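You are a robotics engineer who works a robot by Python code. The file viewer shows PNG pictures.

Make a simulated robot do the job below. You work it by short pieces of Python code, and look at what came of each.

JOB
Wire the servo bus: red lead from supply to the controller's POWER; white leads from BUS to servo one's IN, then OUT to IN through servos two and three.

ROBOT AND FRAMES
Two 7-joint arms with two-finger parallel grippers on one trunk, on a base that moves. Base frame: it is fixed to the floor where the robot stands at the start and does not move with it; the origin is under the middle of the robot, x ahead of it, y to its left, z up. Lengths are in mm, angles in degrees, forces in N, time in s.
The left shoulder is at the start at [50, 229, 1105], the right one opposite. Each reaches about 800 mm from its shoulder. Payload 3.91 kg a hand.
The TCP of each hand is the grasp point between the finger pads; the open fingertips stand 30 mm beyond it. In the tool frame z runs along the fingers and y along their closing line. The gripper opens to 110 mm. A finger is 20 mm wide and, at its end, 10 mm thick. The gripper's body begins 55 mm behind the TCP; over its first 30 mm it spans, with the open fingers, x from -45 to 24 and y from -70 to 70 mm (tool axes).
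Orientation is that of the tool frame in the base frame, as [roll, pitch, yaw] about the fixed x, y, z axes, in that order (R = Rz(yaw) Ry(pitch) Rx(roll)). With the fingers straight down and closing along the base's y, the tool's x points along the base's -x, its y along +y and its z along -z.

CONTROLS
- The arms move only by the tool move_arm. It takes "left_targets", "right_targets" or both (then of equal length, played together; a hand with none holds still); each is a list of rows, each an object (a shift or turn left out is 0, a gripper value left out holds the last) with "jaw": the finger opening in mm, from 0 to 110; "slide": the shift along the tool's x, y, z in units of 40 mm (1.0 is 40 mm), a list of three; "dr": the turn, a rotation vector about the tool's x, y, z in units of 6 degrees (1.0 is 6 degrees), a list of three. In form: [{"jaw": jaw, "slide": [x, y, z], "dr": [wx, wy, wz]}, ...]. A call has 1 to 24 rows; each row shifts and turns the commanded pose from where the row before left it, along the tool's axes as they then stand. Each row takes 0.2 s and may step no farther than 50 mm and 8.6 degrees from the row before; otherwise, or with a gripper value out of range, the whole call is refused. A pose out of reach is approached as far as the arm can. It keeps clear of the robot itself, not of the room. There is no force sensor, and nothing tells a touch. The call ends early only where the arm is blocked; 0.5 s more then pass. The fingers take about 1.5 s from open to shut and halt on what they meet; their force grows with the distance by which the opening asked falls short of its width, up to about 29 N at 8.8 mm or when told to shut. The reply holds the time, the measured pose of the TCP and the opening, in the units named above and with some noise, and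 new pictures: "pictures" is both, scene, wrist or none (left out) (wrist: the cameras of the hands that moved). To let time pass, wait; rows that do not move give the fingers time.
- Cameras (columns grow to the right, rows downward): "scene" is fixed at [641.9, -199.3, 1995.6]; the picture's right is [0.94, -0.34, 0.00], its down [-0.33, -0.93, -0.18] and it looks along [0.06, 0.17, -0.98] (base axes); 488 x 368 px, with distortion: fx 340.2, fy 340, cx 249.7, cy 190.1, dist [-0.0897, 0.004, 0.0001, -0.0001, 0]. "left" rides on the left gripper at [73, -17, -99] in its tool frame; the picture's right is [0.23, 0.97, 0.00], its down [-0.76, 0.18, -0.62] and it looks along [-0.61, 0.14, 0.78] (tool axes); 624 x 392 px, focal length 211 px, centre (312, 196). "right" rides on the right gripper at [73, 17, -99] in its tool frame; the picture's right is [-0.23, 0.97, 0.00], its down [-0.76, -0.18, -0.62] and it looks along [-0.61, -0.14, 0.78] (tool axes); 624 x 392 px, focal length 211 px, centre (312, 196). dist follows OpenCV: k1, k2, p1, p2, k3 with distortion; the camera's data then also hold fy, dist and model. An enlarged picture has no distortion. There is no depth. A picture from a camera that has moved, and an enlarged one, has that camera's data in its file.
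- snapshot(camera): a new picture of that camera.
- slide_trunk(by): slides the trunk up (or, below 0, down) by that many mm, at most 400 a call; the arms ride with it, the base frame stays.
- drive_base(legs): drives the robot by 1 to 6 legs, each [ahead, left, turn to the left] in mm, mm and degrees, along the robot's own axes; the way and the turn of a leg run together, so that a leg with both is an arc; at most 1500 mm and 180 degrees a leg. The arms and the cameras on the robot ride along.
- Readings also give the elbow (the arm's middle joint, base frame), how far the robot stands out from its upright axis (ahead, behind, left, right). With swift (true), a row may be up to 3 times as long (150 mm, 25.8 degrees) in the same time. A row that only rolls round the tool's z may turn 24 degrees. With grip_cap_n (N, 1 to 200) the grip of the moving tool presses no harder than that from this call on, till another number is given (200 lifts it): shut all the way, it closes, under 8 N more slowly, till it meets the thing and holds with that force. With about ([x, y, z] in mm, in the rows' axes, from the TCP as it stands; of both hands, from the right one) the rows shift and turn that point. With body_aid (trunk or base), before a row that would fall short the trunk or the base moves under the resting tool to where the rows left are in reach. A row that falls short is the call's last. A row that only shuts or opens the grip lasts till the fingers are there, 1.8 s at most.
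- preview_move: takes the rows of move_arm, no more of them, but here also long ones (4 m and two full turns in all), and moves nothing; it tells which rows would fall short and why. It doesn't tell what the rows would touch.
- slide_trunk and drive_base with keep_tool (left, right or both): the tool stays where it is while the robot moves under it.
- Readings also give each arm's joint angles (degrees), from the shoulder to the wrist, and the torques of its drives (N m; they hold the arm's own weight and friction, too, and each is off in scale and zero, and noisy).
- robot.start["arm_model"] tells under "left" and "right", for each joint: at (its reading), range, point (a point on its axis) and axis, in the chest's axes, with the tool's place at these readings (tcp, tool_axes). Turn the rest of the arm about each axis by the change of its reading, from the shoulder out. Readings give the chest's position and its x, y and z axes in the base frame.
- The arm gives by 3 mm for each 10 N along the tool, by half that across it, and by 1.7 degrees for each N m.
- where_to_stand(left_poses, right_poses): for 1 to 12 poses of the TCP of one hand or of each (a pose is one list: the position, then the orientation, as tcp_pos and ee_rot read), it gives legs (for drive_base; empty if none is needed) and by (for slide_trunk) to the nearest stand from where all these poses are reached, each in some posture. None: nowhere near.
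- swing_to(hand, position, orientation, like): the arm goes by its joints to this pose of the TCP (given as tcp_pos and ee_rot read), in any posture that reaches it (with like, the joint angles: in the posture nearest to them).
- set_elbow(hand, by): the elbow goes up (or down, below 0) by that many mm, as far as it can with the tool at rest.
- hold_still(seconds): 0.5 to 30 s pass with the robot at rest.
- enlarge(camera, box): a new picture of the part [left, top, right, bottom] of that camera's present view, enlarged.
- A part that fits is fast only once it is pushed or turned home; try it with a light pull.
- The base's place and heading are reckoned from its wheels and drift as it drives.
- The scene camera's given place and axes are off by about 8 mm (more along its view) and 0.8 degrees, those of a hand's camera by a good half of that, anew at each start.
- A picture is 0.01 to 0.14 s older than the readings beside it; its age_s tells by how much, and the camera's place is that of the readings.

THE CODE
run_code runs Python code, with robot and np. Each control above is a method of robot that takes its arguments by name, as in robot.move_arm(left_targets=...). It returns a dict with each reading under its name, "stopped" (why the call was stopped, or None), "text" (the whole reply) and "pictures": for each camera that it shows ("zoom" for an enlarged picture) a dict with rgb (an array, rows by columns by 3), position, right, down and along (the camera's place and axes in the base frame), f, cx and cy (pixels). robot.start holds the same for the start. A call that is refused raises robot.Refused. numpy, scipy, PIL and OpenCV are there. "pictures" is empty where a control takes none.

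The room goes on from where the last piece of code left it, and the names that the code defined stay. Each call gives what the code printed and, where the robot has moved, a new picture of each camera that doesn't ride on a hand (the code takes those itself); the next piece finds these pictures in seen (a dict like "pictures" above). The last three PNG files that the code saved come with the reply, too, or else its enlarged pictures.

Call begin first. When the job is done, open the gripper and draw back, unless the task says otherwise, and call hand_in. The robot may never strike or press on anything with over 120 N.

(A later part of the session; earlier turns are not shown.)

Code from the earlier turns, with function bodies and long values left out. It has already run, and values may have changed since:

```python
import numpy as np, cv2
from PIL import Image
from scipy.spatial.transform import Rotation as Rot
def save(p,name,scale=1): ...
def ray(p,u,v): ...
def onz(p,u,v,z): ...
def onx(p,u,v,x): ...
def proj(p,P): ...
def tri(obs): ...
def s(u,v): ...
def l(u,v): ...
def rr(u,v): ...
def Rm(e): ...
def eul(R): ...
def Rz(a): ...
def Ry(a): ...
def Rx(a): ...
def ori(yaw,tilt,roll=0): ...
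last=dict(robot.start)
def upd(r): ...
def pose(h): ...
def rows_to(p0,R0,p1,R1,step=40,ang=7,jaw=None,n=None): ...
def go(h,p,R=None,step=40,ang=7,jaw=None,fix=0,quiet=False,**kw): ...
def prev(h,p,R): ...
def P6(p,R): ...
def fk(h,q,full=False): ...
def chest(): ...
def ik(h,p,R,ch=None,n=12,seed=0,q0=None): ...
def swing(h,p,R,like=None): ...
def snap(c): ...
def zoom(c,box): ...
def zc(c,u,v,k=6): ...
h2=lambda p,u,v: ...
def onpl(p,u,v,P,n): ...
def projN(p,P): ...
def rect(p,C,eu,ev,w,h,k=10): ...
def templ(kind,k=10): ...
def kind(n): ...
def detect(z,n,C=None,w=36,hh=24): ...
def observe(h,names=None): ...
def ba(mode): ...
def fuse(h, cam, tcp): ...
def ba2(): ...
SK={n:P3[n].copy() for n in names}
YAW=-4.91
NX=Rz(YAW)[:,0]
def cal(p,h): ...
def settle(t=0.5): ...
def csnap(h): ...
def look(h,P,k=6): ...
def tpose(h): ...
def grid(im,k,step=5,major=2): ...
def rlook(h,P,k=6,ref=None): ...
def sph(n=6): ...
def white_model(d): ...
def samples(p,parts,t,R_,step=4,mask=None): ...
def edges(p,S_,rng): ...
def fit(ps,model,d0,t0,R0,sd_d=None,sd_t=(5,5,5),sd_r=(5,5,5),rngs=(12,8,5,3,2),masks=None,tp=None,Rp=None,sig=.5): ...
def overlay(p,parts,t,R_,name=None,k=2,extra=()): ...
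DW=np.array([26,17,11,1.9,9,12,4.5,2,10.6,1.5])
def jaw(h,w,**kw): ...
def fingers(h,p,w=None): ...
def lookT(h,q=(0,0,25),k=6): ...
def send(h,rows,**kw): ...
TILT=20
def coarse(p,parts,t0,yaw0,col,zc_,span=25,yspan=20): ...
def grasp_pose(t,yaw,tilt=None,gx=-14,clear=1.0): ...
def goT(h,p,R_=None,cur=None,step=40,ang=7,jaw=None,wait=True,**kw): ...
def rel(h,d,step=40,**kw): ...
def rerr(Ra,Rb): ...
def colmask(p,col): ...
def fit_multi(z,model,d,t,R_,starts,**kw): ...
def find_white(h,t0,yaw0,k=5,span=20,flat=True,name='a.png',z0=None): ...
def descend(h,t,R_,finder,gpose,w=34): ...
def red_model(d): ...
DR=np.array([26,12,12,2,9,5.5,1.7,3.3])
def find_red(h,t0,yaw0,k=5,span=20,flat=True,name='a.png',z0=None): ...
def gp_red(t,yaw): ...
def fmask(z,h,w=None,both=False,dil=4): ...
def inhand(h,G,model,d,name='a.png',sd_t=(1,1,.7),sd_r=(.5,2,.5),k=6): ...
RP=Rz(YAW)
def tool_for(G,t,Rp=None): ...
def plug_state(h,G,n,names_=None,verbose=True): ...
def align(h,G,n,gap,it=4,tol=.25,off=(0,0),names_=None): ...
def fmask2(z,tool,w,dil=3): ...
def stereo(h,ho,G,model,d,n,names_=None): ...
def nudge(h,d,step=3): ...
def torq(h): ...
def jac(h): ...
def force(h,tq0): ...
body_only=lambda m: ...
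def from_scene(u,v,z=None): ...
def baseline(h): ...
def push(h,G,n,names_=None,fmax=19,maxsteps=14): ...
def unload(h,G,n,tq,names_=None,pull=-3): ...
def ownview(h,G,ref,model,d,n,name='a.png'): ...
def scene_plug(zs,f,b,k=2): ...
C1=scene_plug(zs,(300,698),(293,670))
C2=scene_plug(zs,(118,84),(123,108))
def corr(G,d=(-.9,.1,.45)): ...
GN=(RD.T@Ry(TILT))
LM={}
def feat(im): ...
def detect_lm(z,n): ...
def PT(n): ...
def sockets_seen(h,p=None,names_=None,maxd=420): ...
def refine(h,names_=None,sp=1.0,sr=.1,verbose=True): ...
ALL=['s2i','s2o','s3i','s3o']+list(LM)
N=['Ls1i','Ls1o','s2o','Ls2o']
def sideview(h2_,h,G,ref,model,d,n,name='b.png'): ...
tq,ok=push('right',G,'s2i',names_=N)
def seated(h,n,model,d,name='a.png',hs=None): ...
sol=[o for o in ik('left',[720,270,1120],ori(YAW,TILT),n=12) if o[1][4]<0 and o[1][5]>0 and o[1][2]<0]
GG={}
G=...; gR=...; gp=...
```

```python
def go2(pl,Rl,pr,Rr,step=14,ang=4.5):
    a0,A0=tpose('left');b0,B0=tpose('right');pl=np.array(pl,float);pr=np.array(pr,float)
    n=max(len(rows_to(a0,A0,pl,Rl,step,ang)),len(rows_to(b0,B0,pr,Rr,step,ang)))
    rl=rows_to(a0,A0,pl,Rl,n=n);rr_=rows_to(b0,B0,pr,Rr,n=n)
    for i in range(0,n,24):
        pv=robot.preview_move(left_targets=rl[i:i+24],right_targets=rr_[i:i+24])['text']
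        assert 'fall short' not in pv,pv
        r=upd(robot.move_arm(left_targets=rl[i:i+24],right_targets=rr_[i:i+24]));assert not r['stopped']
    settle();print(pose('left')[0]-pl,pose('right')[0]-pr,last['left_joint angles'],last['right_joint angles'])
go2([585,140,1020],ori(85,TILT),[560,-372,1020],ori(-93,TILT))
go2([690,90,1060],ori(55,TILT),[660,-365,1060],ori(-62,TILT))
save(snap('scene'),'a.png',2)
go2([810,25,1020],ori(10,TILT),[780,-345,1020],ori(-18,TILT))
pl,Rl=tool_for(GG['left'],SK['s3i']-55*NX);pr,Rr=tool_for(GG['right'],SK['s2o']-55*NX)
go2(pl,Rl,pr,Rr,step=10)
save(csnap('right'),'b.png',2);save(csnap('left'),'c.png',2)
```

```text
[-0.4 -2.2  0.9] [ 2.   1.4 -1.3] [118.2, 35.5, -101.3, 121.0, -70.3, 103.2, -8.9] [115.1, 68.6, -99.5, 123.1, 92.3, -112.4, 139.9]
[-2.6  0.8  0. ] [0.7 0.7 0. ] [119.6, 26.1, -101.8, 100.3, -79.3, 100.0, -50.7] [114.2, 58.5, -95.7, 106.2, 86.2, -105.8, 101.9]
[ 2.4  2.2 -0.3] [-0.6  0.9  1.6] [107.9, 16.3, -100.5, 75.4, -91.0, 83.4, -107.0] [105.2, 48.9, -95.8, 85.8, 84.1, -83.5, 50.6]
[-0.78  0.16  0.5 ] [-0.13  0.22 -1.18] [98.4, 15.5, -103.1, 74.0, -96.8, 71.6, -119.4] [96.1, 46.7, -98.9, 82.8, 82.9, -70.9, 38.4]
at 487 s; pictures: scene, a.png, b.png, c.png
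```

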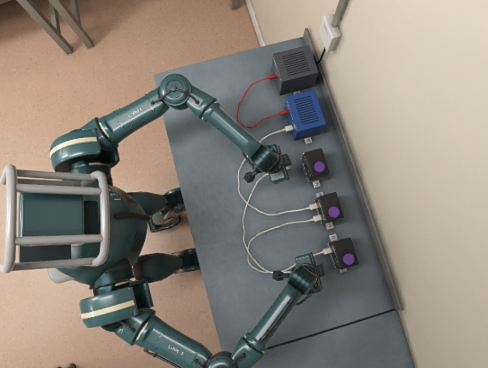

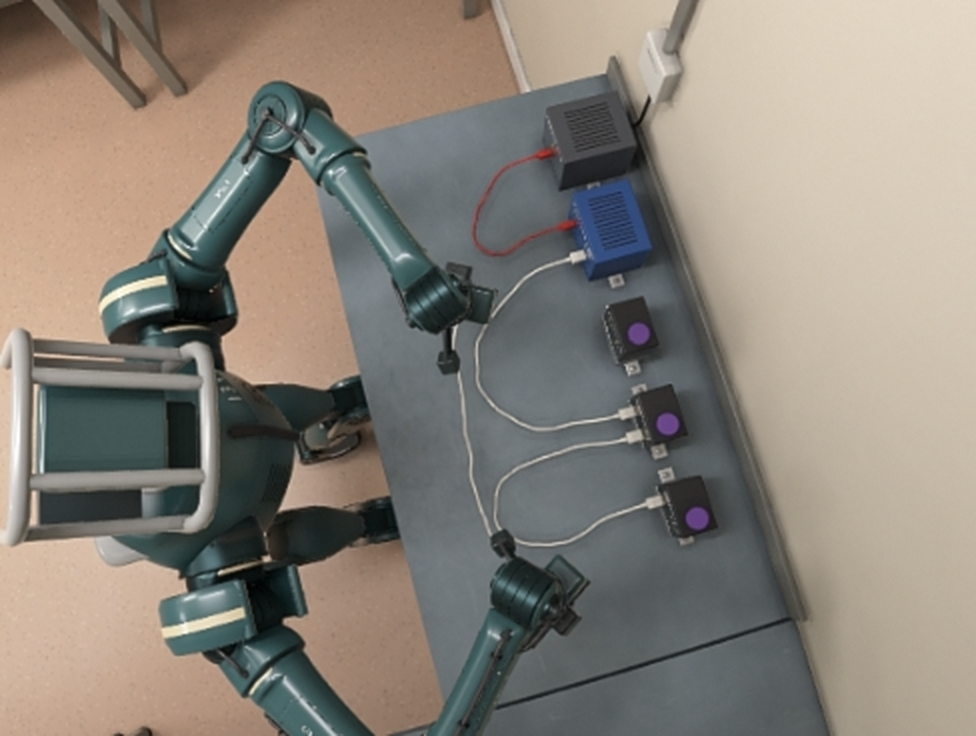

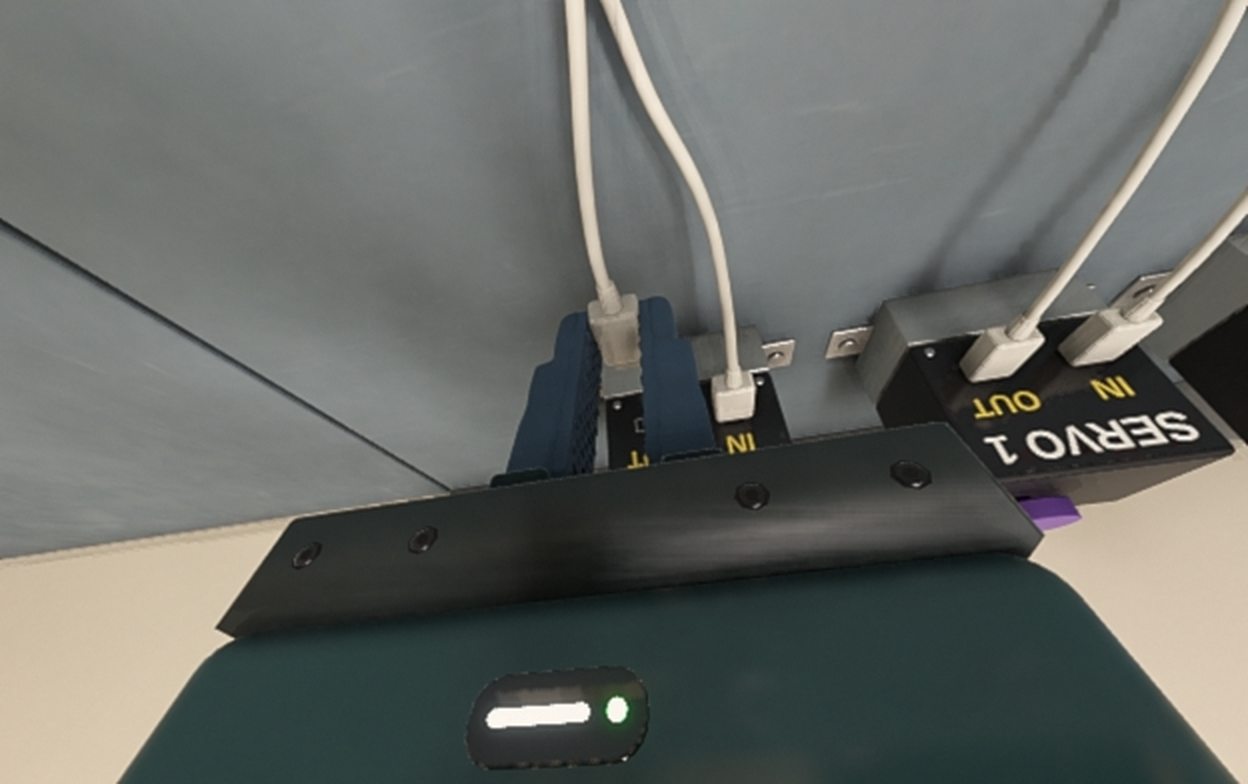

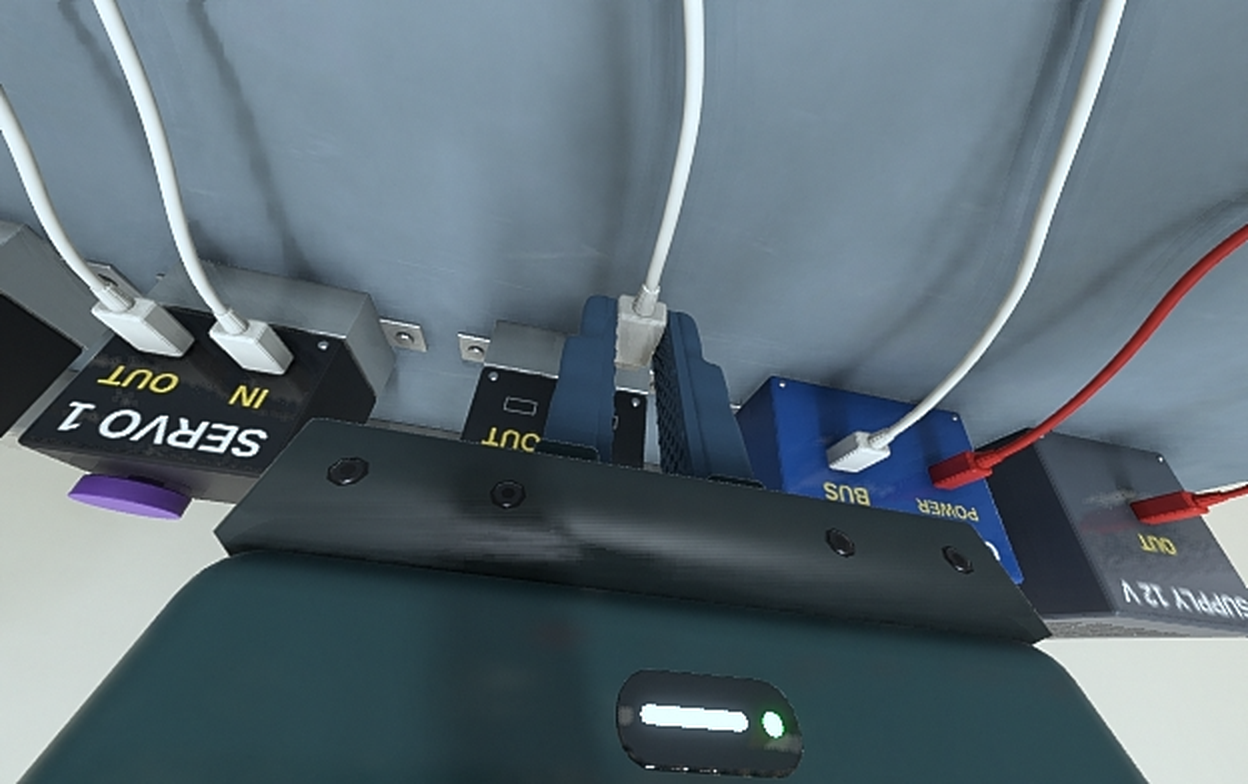

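```python
G2,z=inhand('right',GG['right'],white_model,DW,'c.png',sd_r=(.3,.5,.3))
G=corr((G2[0],GN));N=['Ls1i','Ls1o','Ls2i']
ref,e,a=align('right',G,'s2o',20,it=1,names_=N)
ref,e,a=align('right',G,'s2o',12,it=7,tol=.4,names_=N)
ownview('right',G,ref,white_model,DW,'s2o')
```

```text
in hand [-14.23   0.47  34.41] shift [ 0.25 -0.13 -0.28] turn [-0.04 -0.13 -0.3 ] n 79 rms 0.32 sd [0.23 0.05 0.18 0.17 0.17 0.07]
s2o nsock 3 face [-55.9   -0.1   -1.79] tip [-46.9   -0.08  -1.93] ang [-0.12  0.89  0.17] | read [0.05 0.32 0.75]
s2o nsock 3 face [-19.64   1.32   0.17] tip [-10.64   1.34   0.17] ang [ 0.25 -0.04  0.16] | read [ 0.2   0.95 -0.12]
s2o nsock 3 face [-19.64   1.32   0.17] tip [-10.64   1.34   0.17] ang [ 0.25 -0.04  0.16] | read [ 0.21  0.95 -0.12]
s2o nsock 3 face [-12.7   -0.35  -0.  ] tip [-3.7  -0.41 -0.02] ang [-0.25  0.12 -0.37] | read [ 0.01 -0.06  0.48]
at 490 s; pictures: scene, c.png, a.png
```

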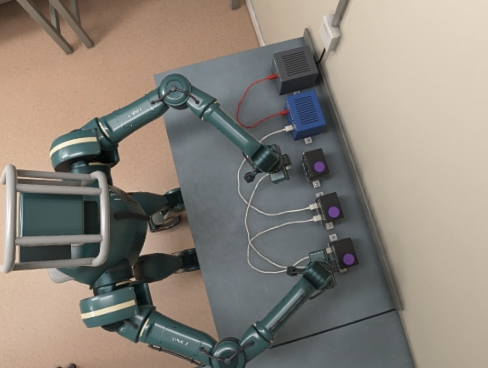

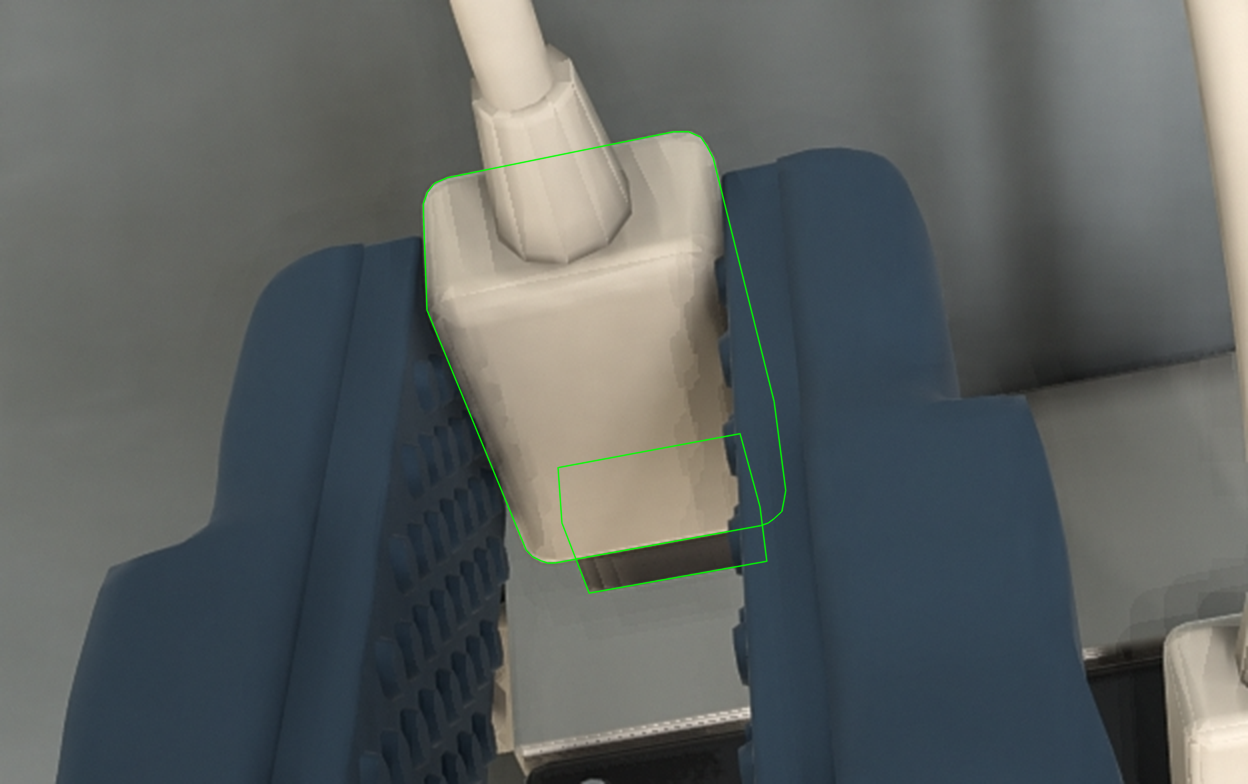

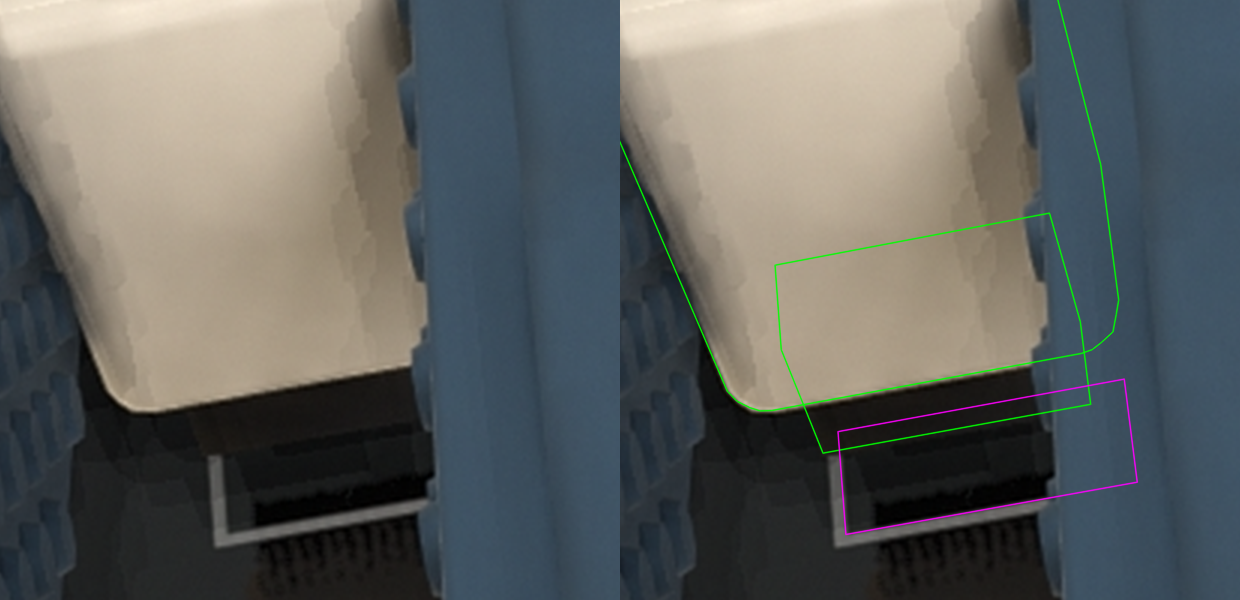

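```python
ref,e,a=align('right',G,'s2o',12,it=6,tol=.4,off=(.2,.05),names_=N)
tq,ok=push('right',G,'s2o',names_=N);print(ok)
if ok:
    e=unload('right',G,'s2o',tq,names_=N)
    assert e[0]>-1
    jaw('right',26);nudge('right',[-10,0,30],step=8);nudge('right',[-27,0,20],step=15);jaw('right',70)
    _=seated('right','s2o',body_only(white_model),DW,hs=['right'])
```

```text
s2o nsock 3 face [-12.7   -0.35  -0.  ] tip [-3.7  -0.41 -0.02] ang [-0.25  0.12 -0.37] | read [ 0.01 -0.06  0.48]
s2o nsock 3 face [-12.33   0.74  -0.05] tip [-3.33  0.77 -0.04] ang [ 0.23 -0.01  0.16] | read [0.48 0.67 1.18]
s2o nsock 3 face [-11.75  -0.68  -0.12] tip [-2.75 -0.66 -0.15] ang [-0.27  0.13  0.1 ] | read [1.16 0.43 0.4 ]
s2o nsock 3 face [-11.43   0.44   0.89] tip [-2.43  0.46  0.89] ang [0.23 0.01 0.13] | read [0.51 0.53 0.04]
s2o nsock 3 face [-12.34   0.45  -0.22] tip [-3.34  0.39 -0.22] ang [-0.26  0.02 -0.39] | read [-0.62 -0.81 -0.36]
3 ns 3 face [-9.51  0.82 -0.23] ang [-0.25  0.2  -0.39] F [-0.17 -0.11  0.02]
5 ns 2 face [-7.75  0.83 -0.12] ang [-0.29  0.26 -0.45] F [ 1.66  1.15 -0.06]
7 ns 2 face [-6.73  0.72 -0.11] ang [-0.29  0.35 -0.44] F [ 4.05  0.96 -0.52]
9 ns 2 face [-5.91  0.56 -0.18] ang [-0.25  0.43 -0.39] F [ 6.95  0.8  -1.87]
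11 ns 2 face [-4.33  0.27 -0.13] ang [-0.23  0.78 -0.27] F [ 9.7  -0.02 -0.83]
13 ns 2 face [-3.75  0.21 -0.05] ang [-0.26  0.81 -0.31] F [11.82  0.24 -1.83]
15 ns 2 face [-0.58  0.24  0.02] ang [-0.31  0.57 -0.44] F [ 9.36  0.72 -1.98]
17 ns 2 face [ 0.42  0.26 -0.14] ang [-0.22  0.75 -0.28] F [12.26  0.35 -2.54]
19 ns 2 face [ 0.38  0.24 -0.12] ang [-0.08  0.97 -0.13] F [16.51  0.65 -2.24]
21 ns 2 face [ 0.35  0.18 -0.04] ang [-0.1   1.28 -0.14] F [21.82  0.85 -2.63]
True
back: face [ 0.29  0.17 -0.02] F [ 8.62  0.71 -2.1 ]
back: face [ 0.25  0.16 -0.06] F [-2.43  0.2   0.12]
back: face [ 0.14  0.17 -0.09] F [-4.86  0.48  0.43]
rest: face [0.11 0.15 0.  ] F [-0.48  0.11 -0.08]
jaw 25.6
jaw 69.5
refine ['Ls1i', 'Ls1o', 'Ls2o'] [-0.47 -0.2  -0.55  0.03  0.02 -0.03] res 0.08069988950892837
s2o seated face [ 0.17  0.29 -0.05] ang [ 0.01  0.31 -0.38] 105 0.13 [0.22 0.03 0.17]
at 516 s; pictures: scene, 0a.png
```

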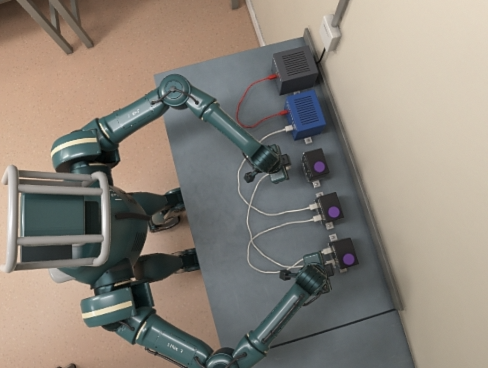

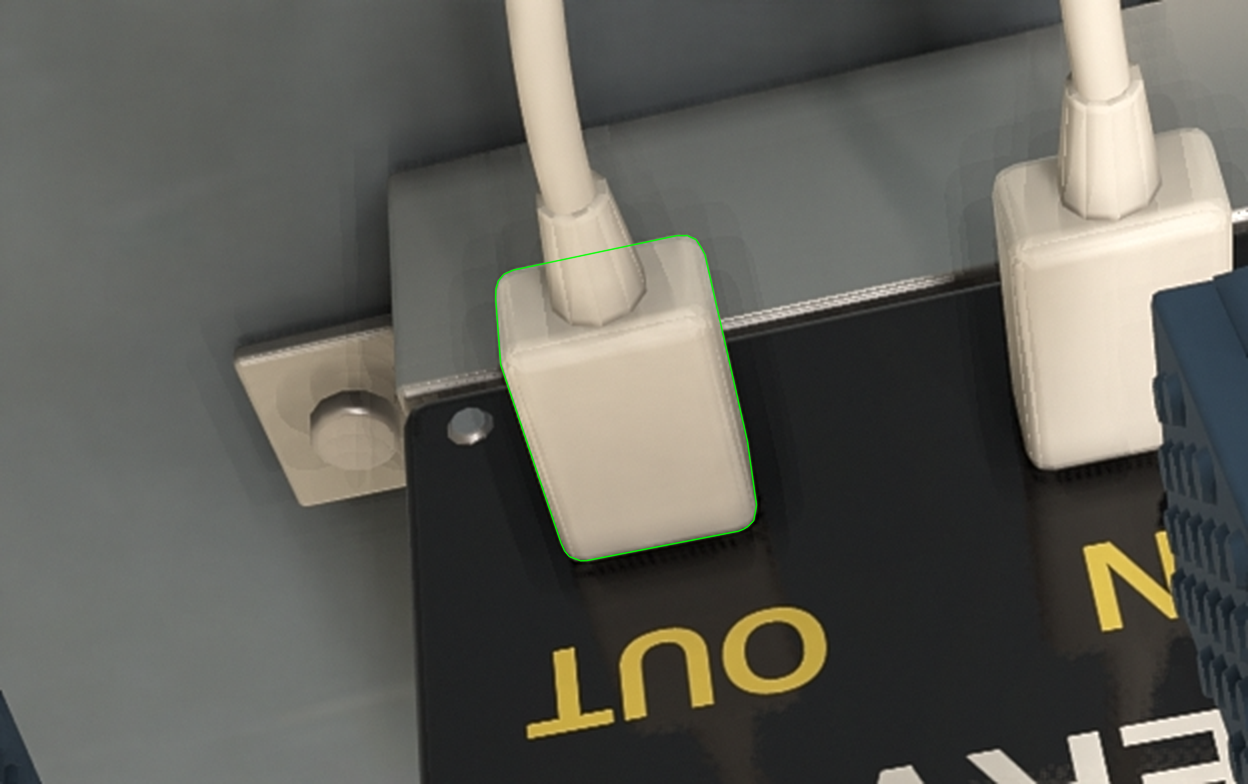

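```python
nudge('right',[-30,0,25],step=20)
go('right',[755,-260,980],ori(50,30),jaw=110)
G2,z=inhand('left',GG['left'],white_model,DW,'c.png',sd_r=(.3,.5,.3))
G=corr((G2[0],GN),(-.85,-.15,.4));N=['s3o','Ls3o','Ls1i','Ls1o']
ref,e,a=align('left',G,'s3i',20,it=1,names_=N)
ref,e,a=align('left',G,'s3i',12,it=7,tol=.4,names_=N)
zz=sideview('right','left',G,ref,white_model,DW,'s3i')
ownview('left',G,ref,white_model,DW,'s3i')
```

```text
right at [ 755.2 -261.5  980.6] err [ 0.2 -1.5  0.6] rot err [-0.02  0.13 -0.05] w 109.6
in hand [-13.77   0.53  33.51] shift [ 0.17  0.14 -0.18] turn [ 0.03 -0.18  0.27] n 82 rms 0.36 sd [0.24 0.06 0.18 0.17 0.17 0.08]
s3i nsock 3 face [-56.61  -0.55   0.  ] tip [-47.61  -0.48   0.02] ang [ 0.2  -0.08  0.41] | read [-0.45  0.63 -1.58]
s3i nsock 4 face [-19.69  -1.44  -0.44] tip [-10.69  -1.45  -0.44] ang [ 0.23 -0.01 -0.1 ] | read [-0.93 -0.26  0.53]
s3i nsock 4 face [-19.69  -1.44  -0.44] tip [-10.69  -1.45  -0.44] ang [ 0.23 -0.01 -0.1 ] | read [-0.93 -0.26  0.53]
s3i nsock 4 face [-12.24   0.15  -0.59] tip [-3.24  0.14 -0.6 ] ang [-0.25  0.12 -0.08] | read [-0.48 -0.07 -0.78]
s3i nsock 3 face [-11.26   0.21   0.46] tip [-2.26  0.25  0.45] ang [0.03 0.08 0.23] | read [ 0.49 -0.21 -0.31]
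s3i nsock 3 face [-11.41  -0.71   0.25] tip [-2.41 -0.68  0.23] ang [0.01 0.11 0.19] | read [-0.52  0.09 -0.51]
s3i nsock 4 face [-12.41   0.4   -0.68] tip [-3.41  0.37 -0.7 ] ang [ 0.07  0.11 -0.19] | read [-0.66  0.35  0.32]
s3i nsock 4 face [-12.11   1.33   0.43] tip [-3.11  1.3   0.49] ang [-0.07 -0.43 -0.21] | read [-0.41  0.58  0.03]
s3i nsock 4 face [-12.68  -0.42   0.23] tip [-3.68 -0.37  0.21] ang [0.07 0.08 0.32] | read [ 0.07 -0.29 -1.18]
s3i nsock 3 face [-11.26   0.06  -0.99] tip [-2.26  0.02 -1.02] ang [ 0.02  0.13 -0.28] | read [-0.5  -0.56  0.33]
refine ['s3o', 'Ls1i', 'Ls2i', 'Ls1o', 'Ls2o', 'Ls3o'] [ 0.58  0.64  0.38 -0.1  -0.03  0.02] res 0.899594351103164
at 530 s; pictures: scene, c.png, b.png, a.png
```

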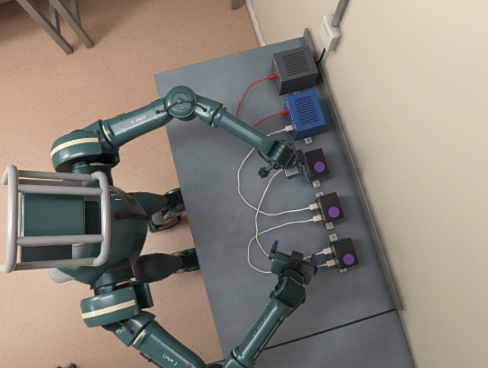

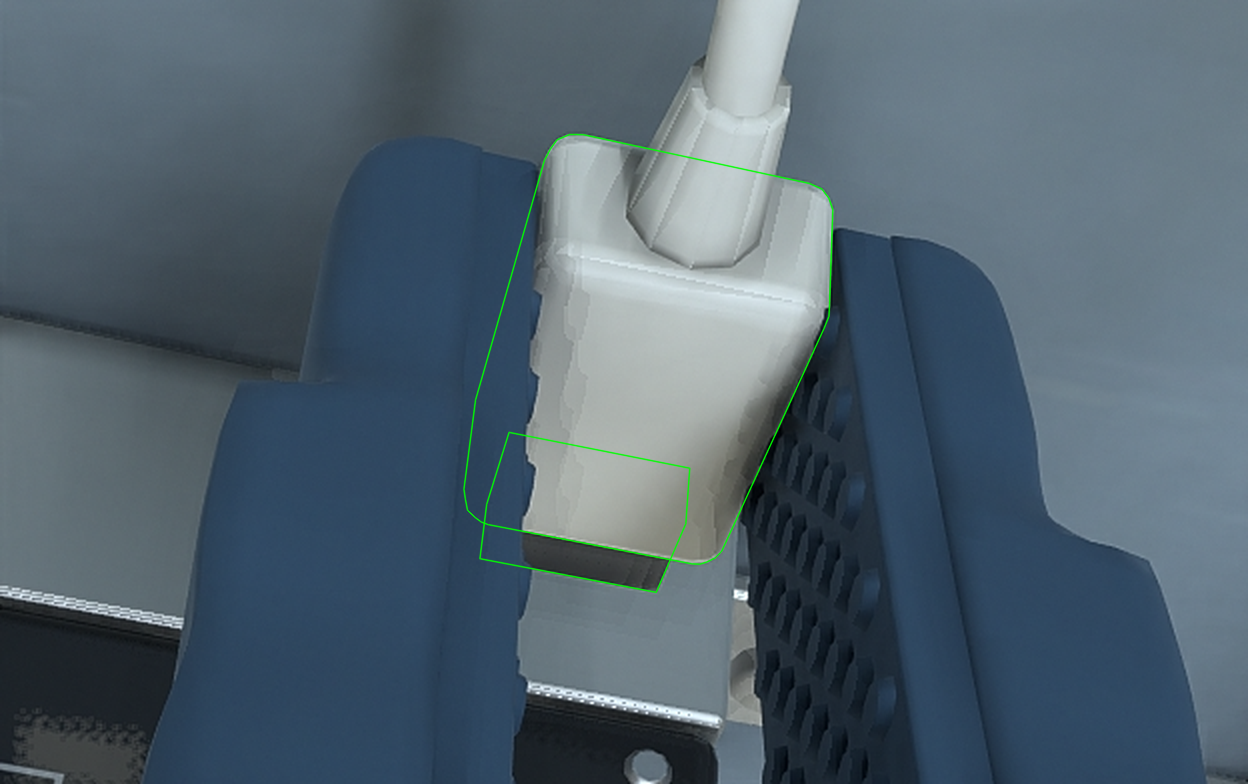

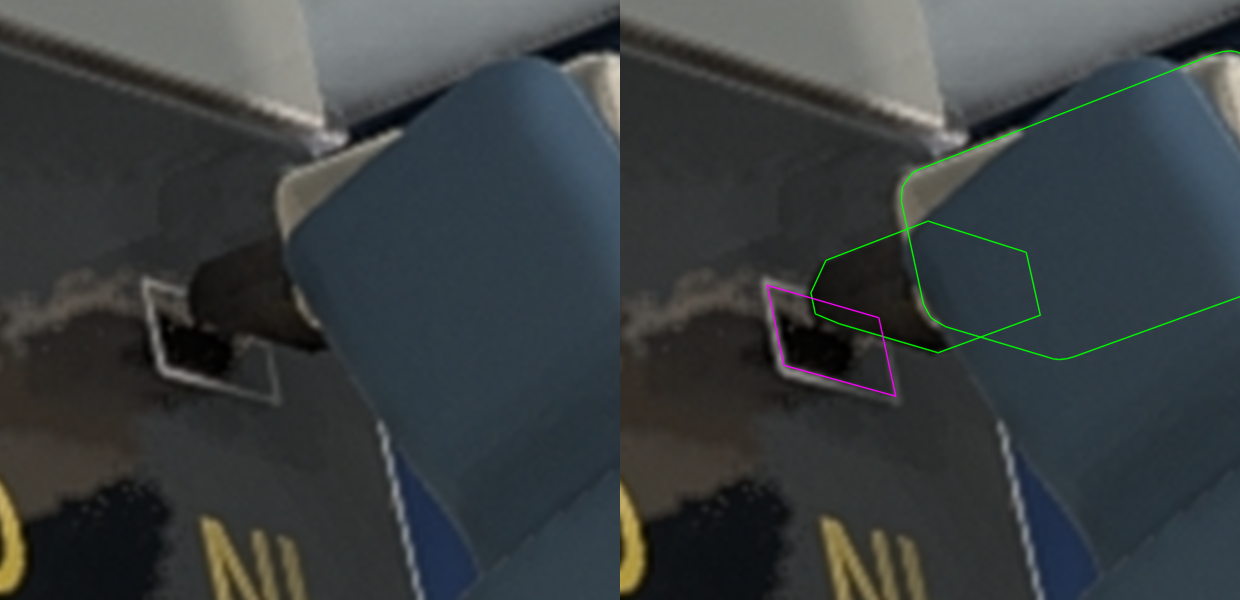

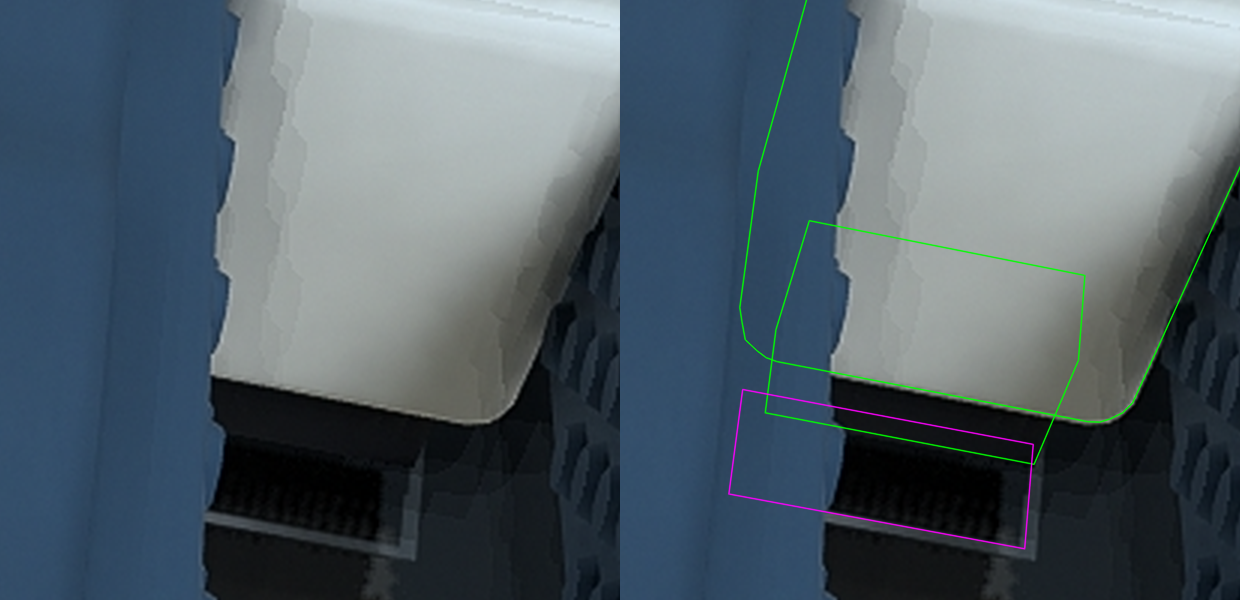

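```python
for i in range(5):
    if abs(e[1])<.45 and abs(e[2])<.45: break
    nudge('left',[0,-.45*e[1],-.45*e[2]]);ref,e,a=plug_state('left',G,'s3i',N)
assert abs(e[1])<.7 and abs(e[2])<.7
tq,ok=push('left',G,'s3i',names_=N);print(ok)
if ok:
    e=unload('left',G,'s3i',tq,names_=N)
    assert e[0]>-1
    jaw('left',30);nudge('left',[-10,0,30],step=8);nudge('left',[-27,0,20],step=15);jaw('left',70)
    _=seated('left','s3i',body_only(white_model),DW,hs=['left','right'])
```

```text
s3i nsock 4 face [-11.53  -0.79   0.16] tip [-2.53 -0.82  0.15] ang [ 0.04  0.06 -0.2 ] | read [-0.31  1.53 -0.6 ]
s3i nsock 4 face [-11.62  -0.85   0.11] tip [-2.62 -0.88  0.1 ] ang [ 0.05  0.06 -0.2 ] | read [-0.31  1.49 -0.65]
s3i nsock 4 face [-12.16   0.46   0.06] tip [-3.16  0.42  0.04] ang [ 0.03  0.1  -0.21] | read [-0.23 -0.57 -0.11]
s3i nsock 4 face [-12.18   0.37   0.01] tip [-3.18  0.34 -0.01] ang [ 0.04  0.1  -0.22] | read [-0.2  -0.59 -0.17]
3 ns 3 face [-8.66 -0.3   0.1 ] ang [ 0.02  0.08 -0.27] F [ 0.58 -0.46 -0.7 ]
5 ns 3 face [-7.52 -0.08  0.11] ang [ 0.    0.34 -0.33] F [ 2.41 -0.38 -0.42]
7 ns 3 face [-6.52 -0.15  0.19] ang [ 0.03  0.54 -0.27] F [ 5.   -0.63 -0.81]
9 ns 3 face [-5.89 -0.18  0.25] ang [ 0.01  0.51 -0.37] F [ 5.97  0.33 -0.53]
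11 ns 3 face [-5.09 -0.17  0.25] ang [ 0.06  0.73 -0.39] F [ 7.99 -0.17 -0.66]
13 ns 3 face [-4.09 -0.2   0.35] ang [ 0.12  0.98 -0.28] F [11.73 -0.67 -0.65]
15 ns 3 face [-0.98 -0.21  0.24] ang [ 0.09  0.76 -0.32] F [ 8.69 -0.32 -0.22]
17 ns 3 face [-0.07 -0.2   0.27] ang [ 0.22  0.94 -0.27] F [12.89 -1.82 -0.81]
19 ns 3 face [ 0.15 -0.24  0.15] ang [ 0.22  1.3  -0.32] F [17.78 -2.7  -0.93]
21 ns 3 face [-0.09 -0.2   0.38] ang [ 0.31  1.66 -0.29] F [22.45 -2.88 -1.25]
True
back: face [ 0.13 -0.25  0.14] F [10.1  -1.58 -0.43]
back: face [-0.03 -0.21  0.19] F [ 0.57  0.4  -0.12]
back: face [ 0.03 -0.21  0.11] F [-4.21  1.27  0.26]
rest: face [-0.23 -0.18  0.3 ] F [-0.02  0.38 -0.54]
jaw 29.7
jaw 70.1
refine ['Ls1i', 'Ls3i', 'Ls1o'] [-0.07 -0.6  -0.22  0.04  0.    0.05] res 0.6017421723347738
refine ['s3o', 'Ls1i', 'Ls2i', 'Ls1o', 'Ls2o', 'Ls3o'] [ 0.82  0.69  0.14 -0.1  -0.03  0.01] res 0.7942880973715697
s3i seated face [ 0.25 -0.13 -0.06] ang [-0.11  0.32 -0.14] 157 0.23 [0.04 0.02 0.04]
at 555 s; pictures: scene, 0a.png, 1a.png
```

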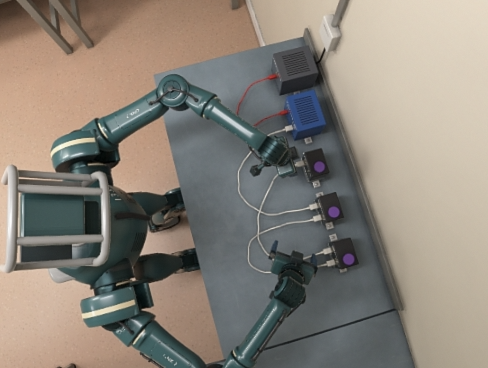

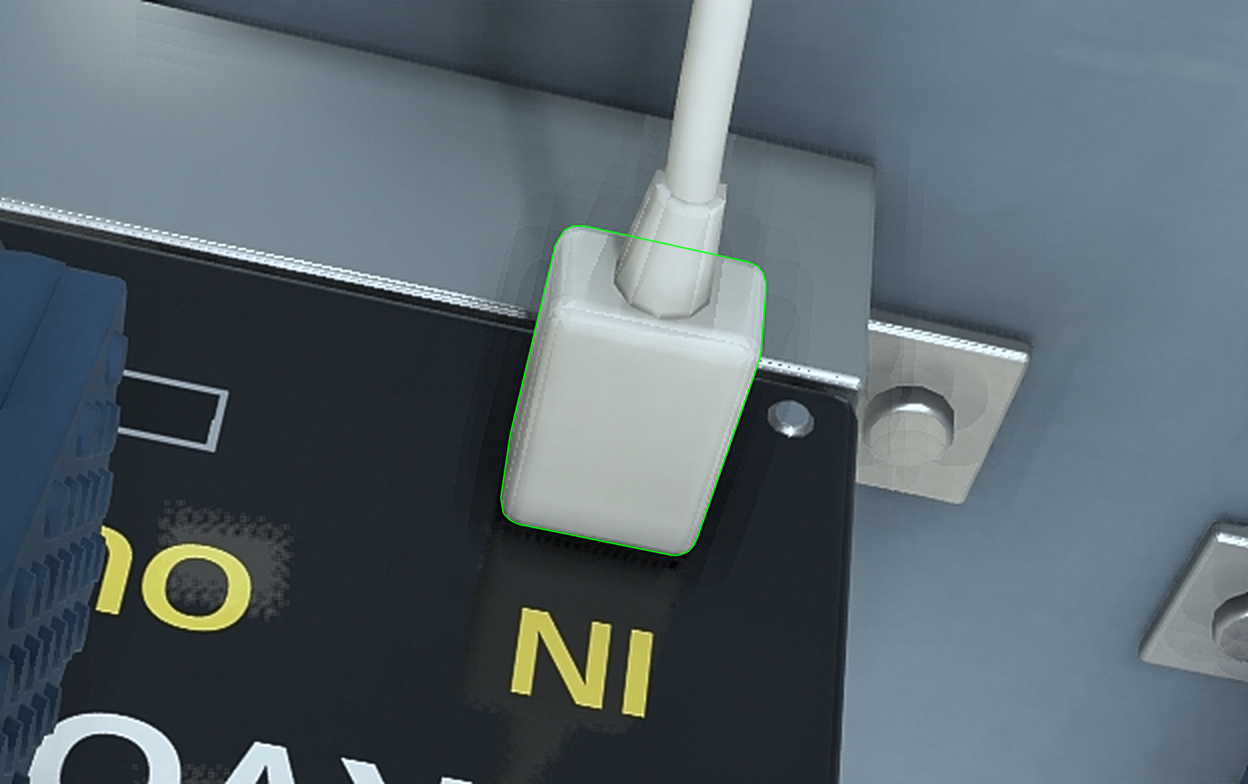

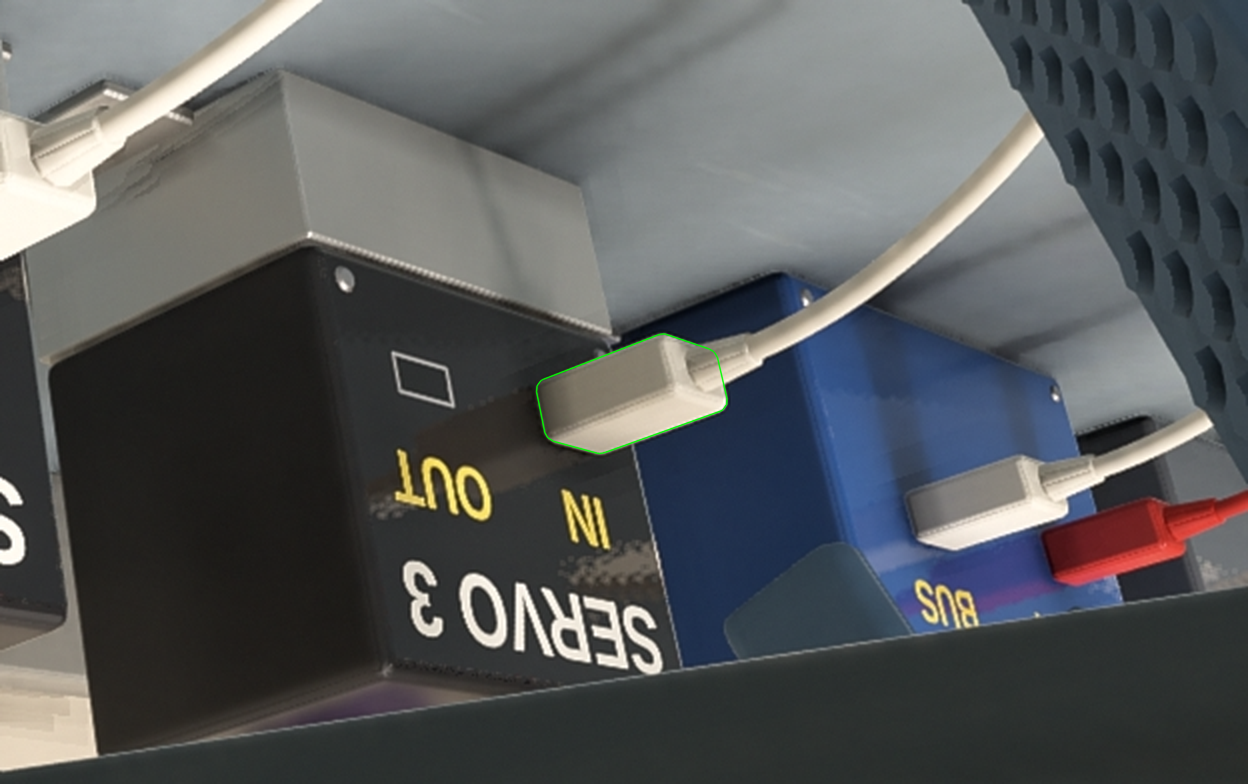

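```python
nudge('left',[-30,0,35],step=20)
go('left',[765,190,1030],ori(YAW,TILT),jaw=110);go('right',[735,-240,1030],ori(YAW,TILT),jaw=110)
settle(5)
tiles=[]
for h,ns in(('left',['sup','pw','bus','s3i']),('right',['s1i','s1o','s2i','s2o'])):
    ref=refine(h,['s3o']+list(LM),sr=.05)
    for n in ns:
        m,d=(body_only(red_model),DR) if kind(n)=='c' else (body_only(white_model),DW)
        z=rlook(h,SK[n]-13*NX,ref=ref)
        t,R_,_,info=fit([z],m,d,SK[n].copy(),RP,sd_t=(3,.3,.1),sd_r=(1,1,1),rngs=(8,6,4,3,2))
        print(n,RP.T@(t-SK[n]),info['n'],round(info['rms'],2))
        tiles.append(overlay(z,m(d)[:1],t,R_,k=1)[::-1,::-1][46:346,162:462])
Image.fromarray(np.vstack([np.hstack(tiles[:4]),np.hstack(tiles[4:])])).save('a.png')
go('left',[640,300,1130],ori(YAW,TILT));go('right',[600,-400,1130],ori(YAW,TILT));settle(2)
save(zoom('scene',[205,35,385,300]),'b.png',2.5)
Image.fromarray(np.vstack([csnap(h)['rgb'][::-1,::-1][130:] for h in('left','right')]).astype(np.uint8)).resize((1248,1048),Image.LANCZOS).save('c.png')
print(last['left_gripper_width'],last['right_gripper_width'])
```

```text
left at [ 768.   191.1 1025.9] err [ 3.   1.1 -4.1] rot err [-0.12 -0.29  0.08] w 110.0
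right at [ 735.1 -238.7 1030.6] err [0.1 1.3 0.6] rot err [-0.05 -0.6   0.01] w 109.6
refine ['s3o', 'Ls3i', 'Ls3o'] [ 0.23 -0.32 -0.69 -0.01  0.01  0.02] res 1.0139027245464893
sup [ 0.54 -0.18 -0.02] 23 0.5
pw [ 0.35 -0.49 -0.02] 62 0.12
bus [ 0.19 -0.46 -0.03] 74 0.2
s3i [ 0.3  -0.31 -0.04] 84 0.19
refine ['s3o', 'Ls2i', 'Ls3i', 'Ls1o', 'Ls2o', 'Ls3o'] [ 0.03 -0.21 -0.72  0.02 -0.   -0.03] res 1.646517839213879
s1i [ 0.72 -0.43 -0.01] 29 0.57
s1o [0.25 0.23 0.02] 76 0.16
s2i [ 0.3   0.27 -0.01] 73 0.11
s2o [ 0.24  0.26 -0.02] 71 0.1
left at [ 636.6  298.9 1134.3] err [-3.4 -1.1  4.3] rot err [-0.09  0.01 -0.12] w 110.0
right at [ 599.7 -400.5 1131.4] err [-0.3 -0.5  1.4] rot err [ 0.03  0.4  -0.19] w 109.6
110.0 109.6
at 570 s; pictures: scene, a.png, b.png, c.png
```

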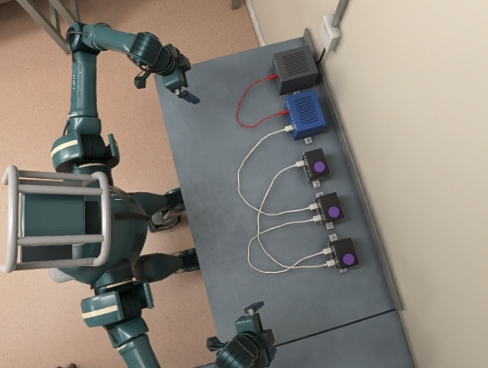

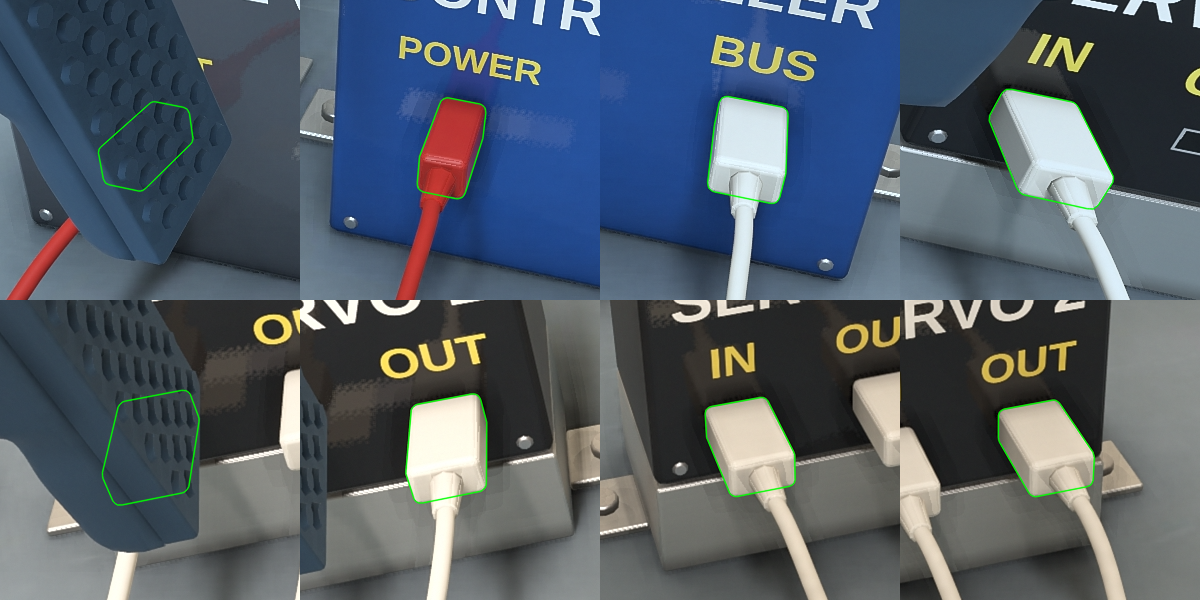

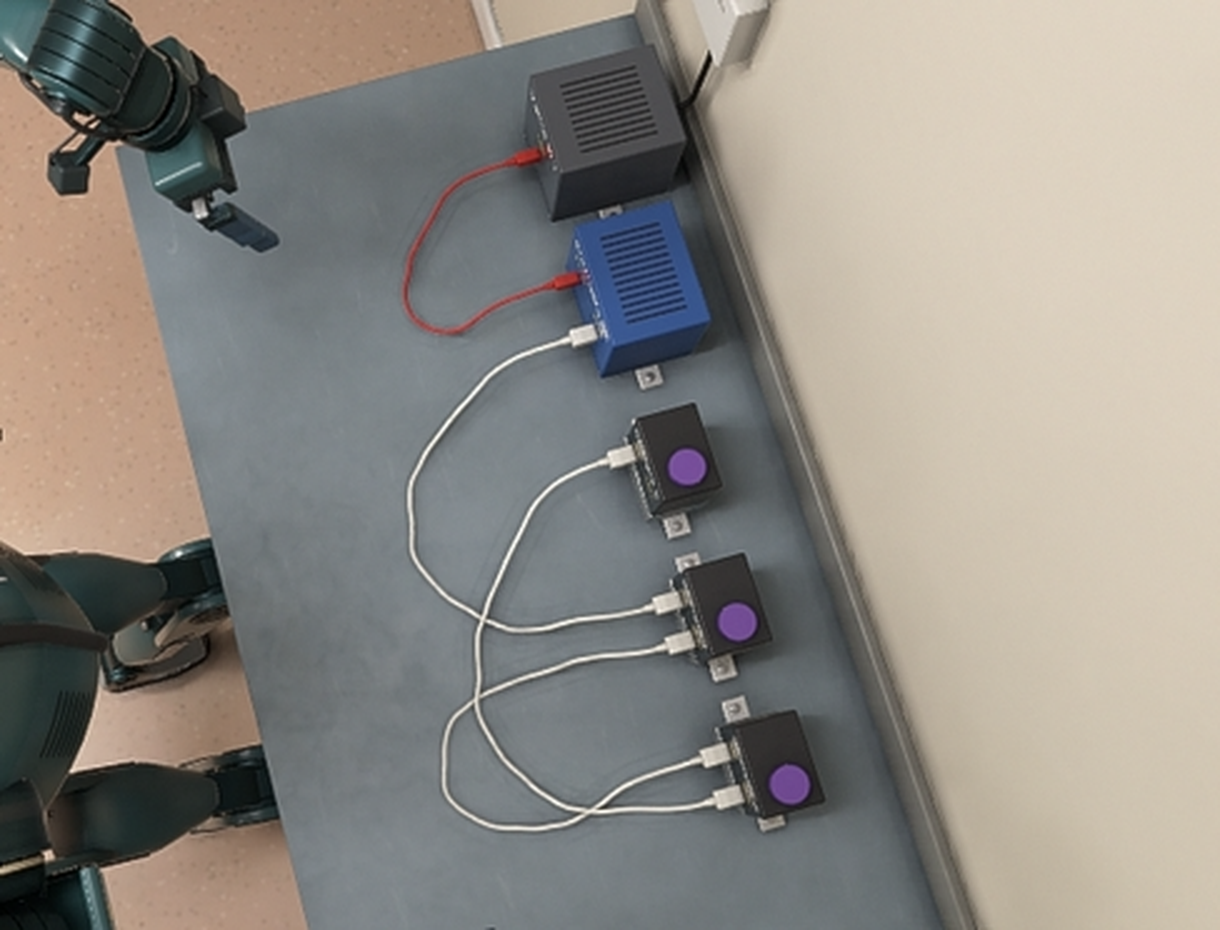

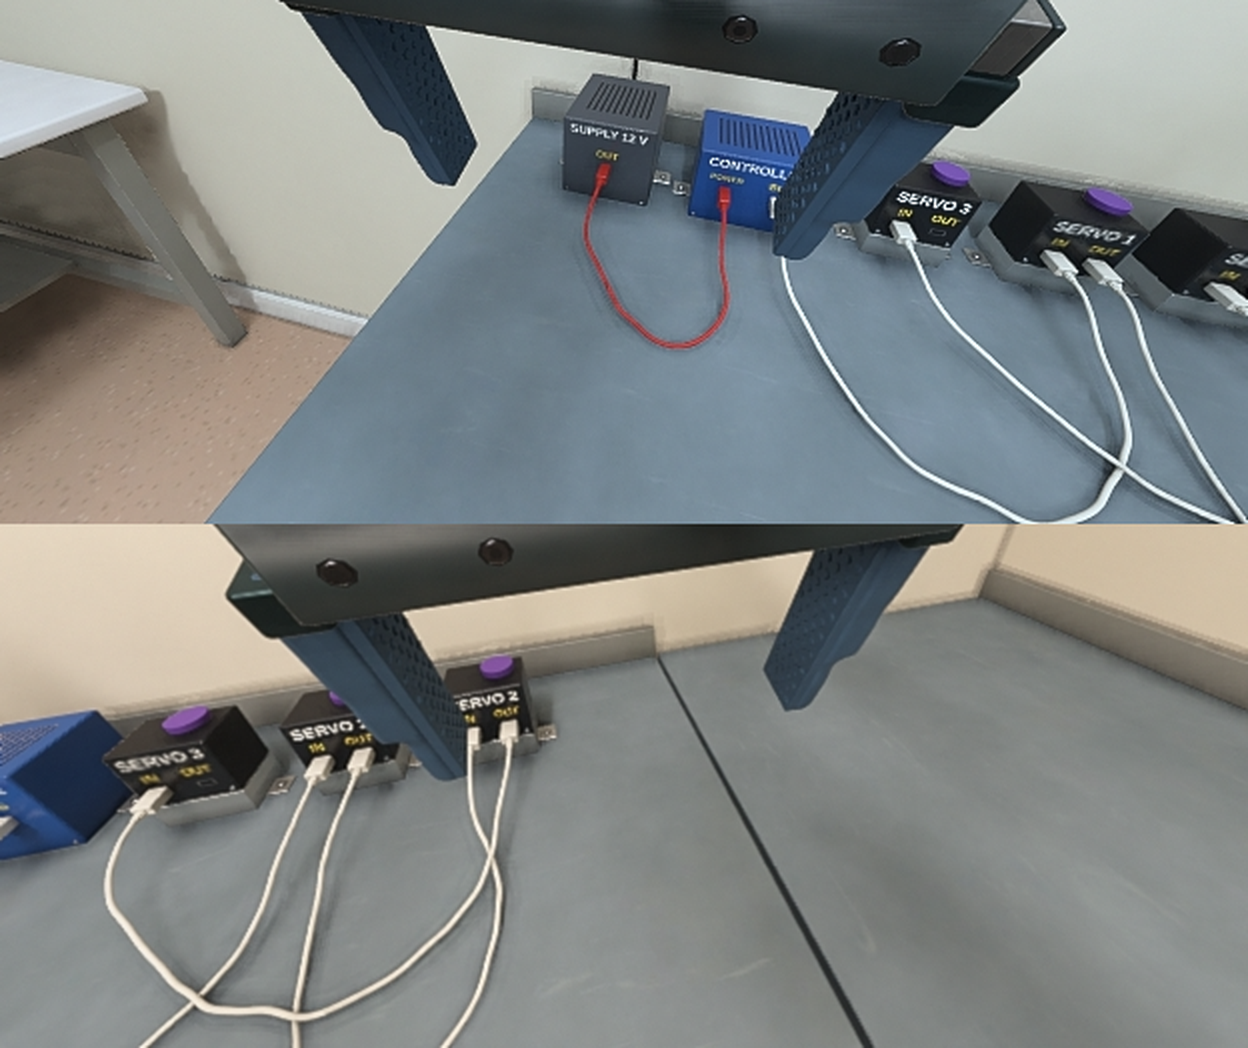

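```python
tiles=[]
for h,n,nb in(('left','sup','pw'),('right','s1i','s1o')):
    for q in(n,nb):
        m,d=(body_only(red_model),DR) if kind(q)=='c' else (body_only(white_model),DW)
        z=look(h,SK[q]-13*NX)
        t,R_,_,info=fit([z],m,d,SK[q].copy(),RP,sd_t=(3,1,.1),sd_r=(1,1,1),rngs=(6,4,3,2))
        print(q,RP.T@(t-SK[q]),info['n'],round(info['rms'],2))
        tiles.append(np.asarray(z['rgb']).astype(np.uint8)[::-1,::-1][46:346,162:462])
Image.fromarray(np.hstack(tiles)).save('a.png')
```

```text
sup [-0.64  0.65 -0.  ] 35 0.15
pw [-0.15  0.58 -0.  ] 40 0.16
s1i [ 0.81 -0.3   0.01] 58 0.22
s1o [ 0.73 -0.12  0.02] 57 0.19
at 570 s; pictures: a.png
```

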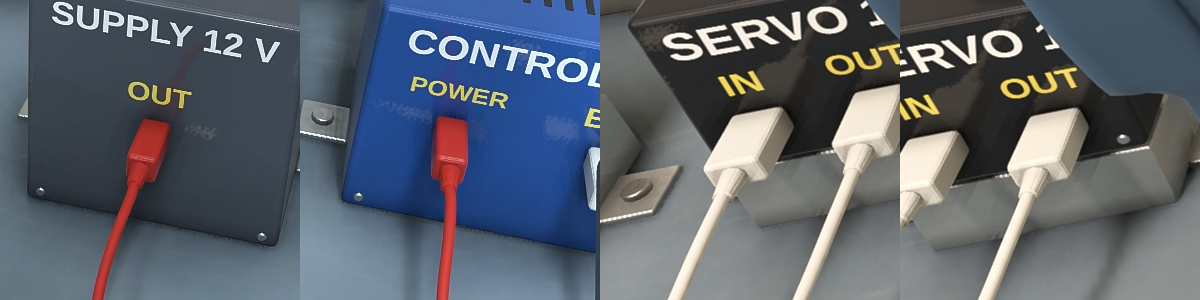

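Request:
hand_in()

```text
Handed in.
```

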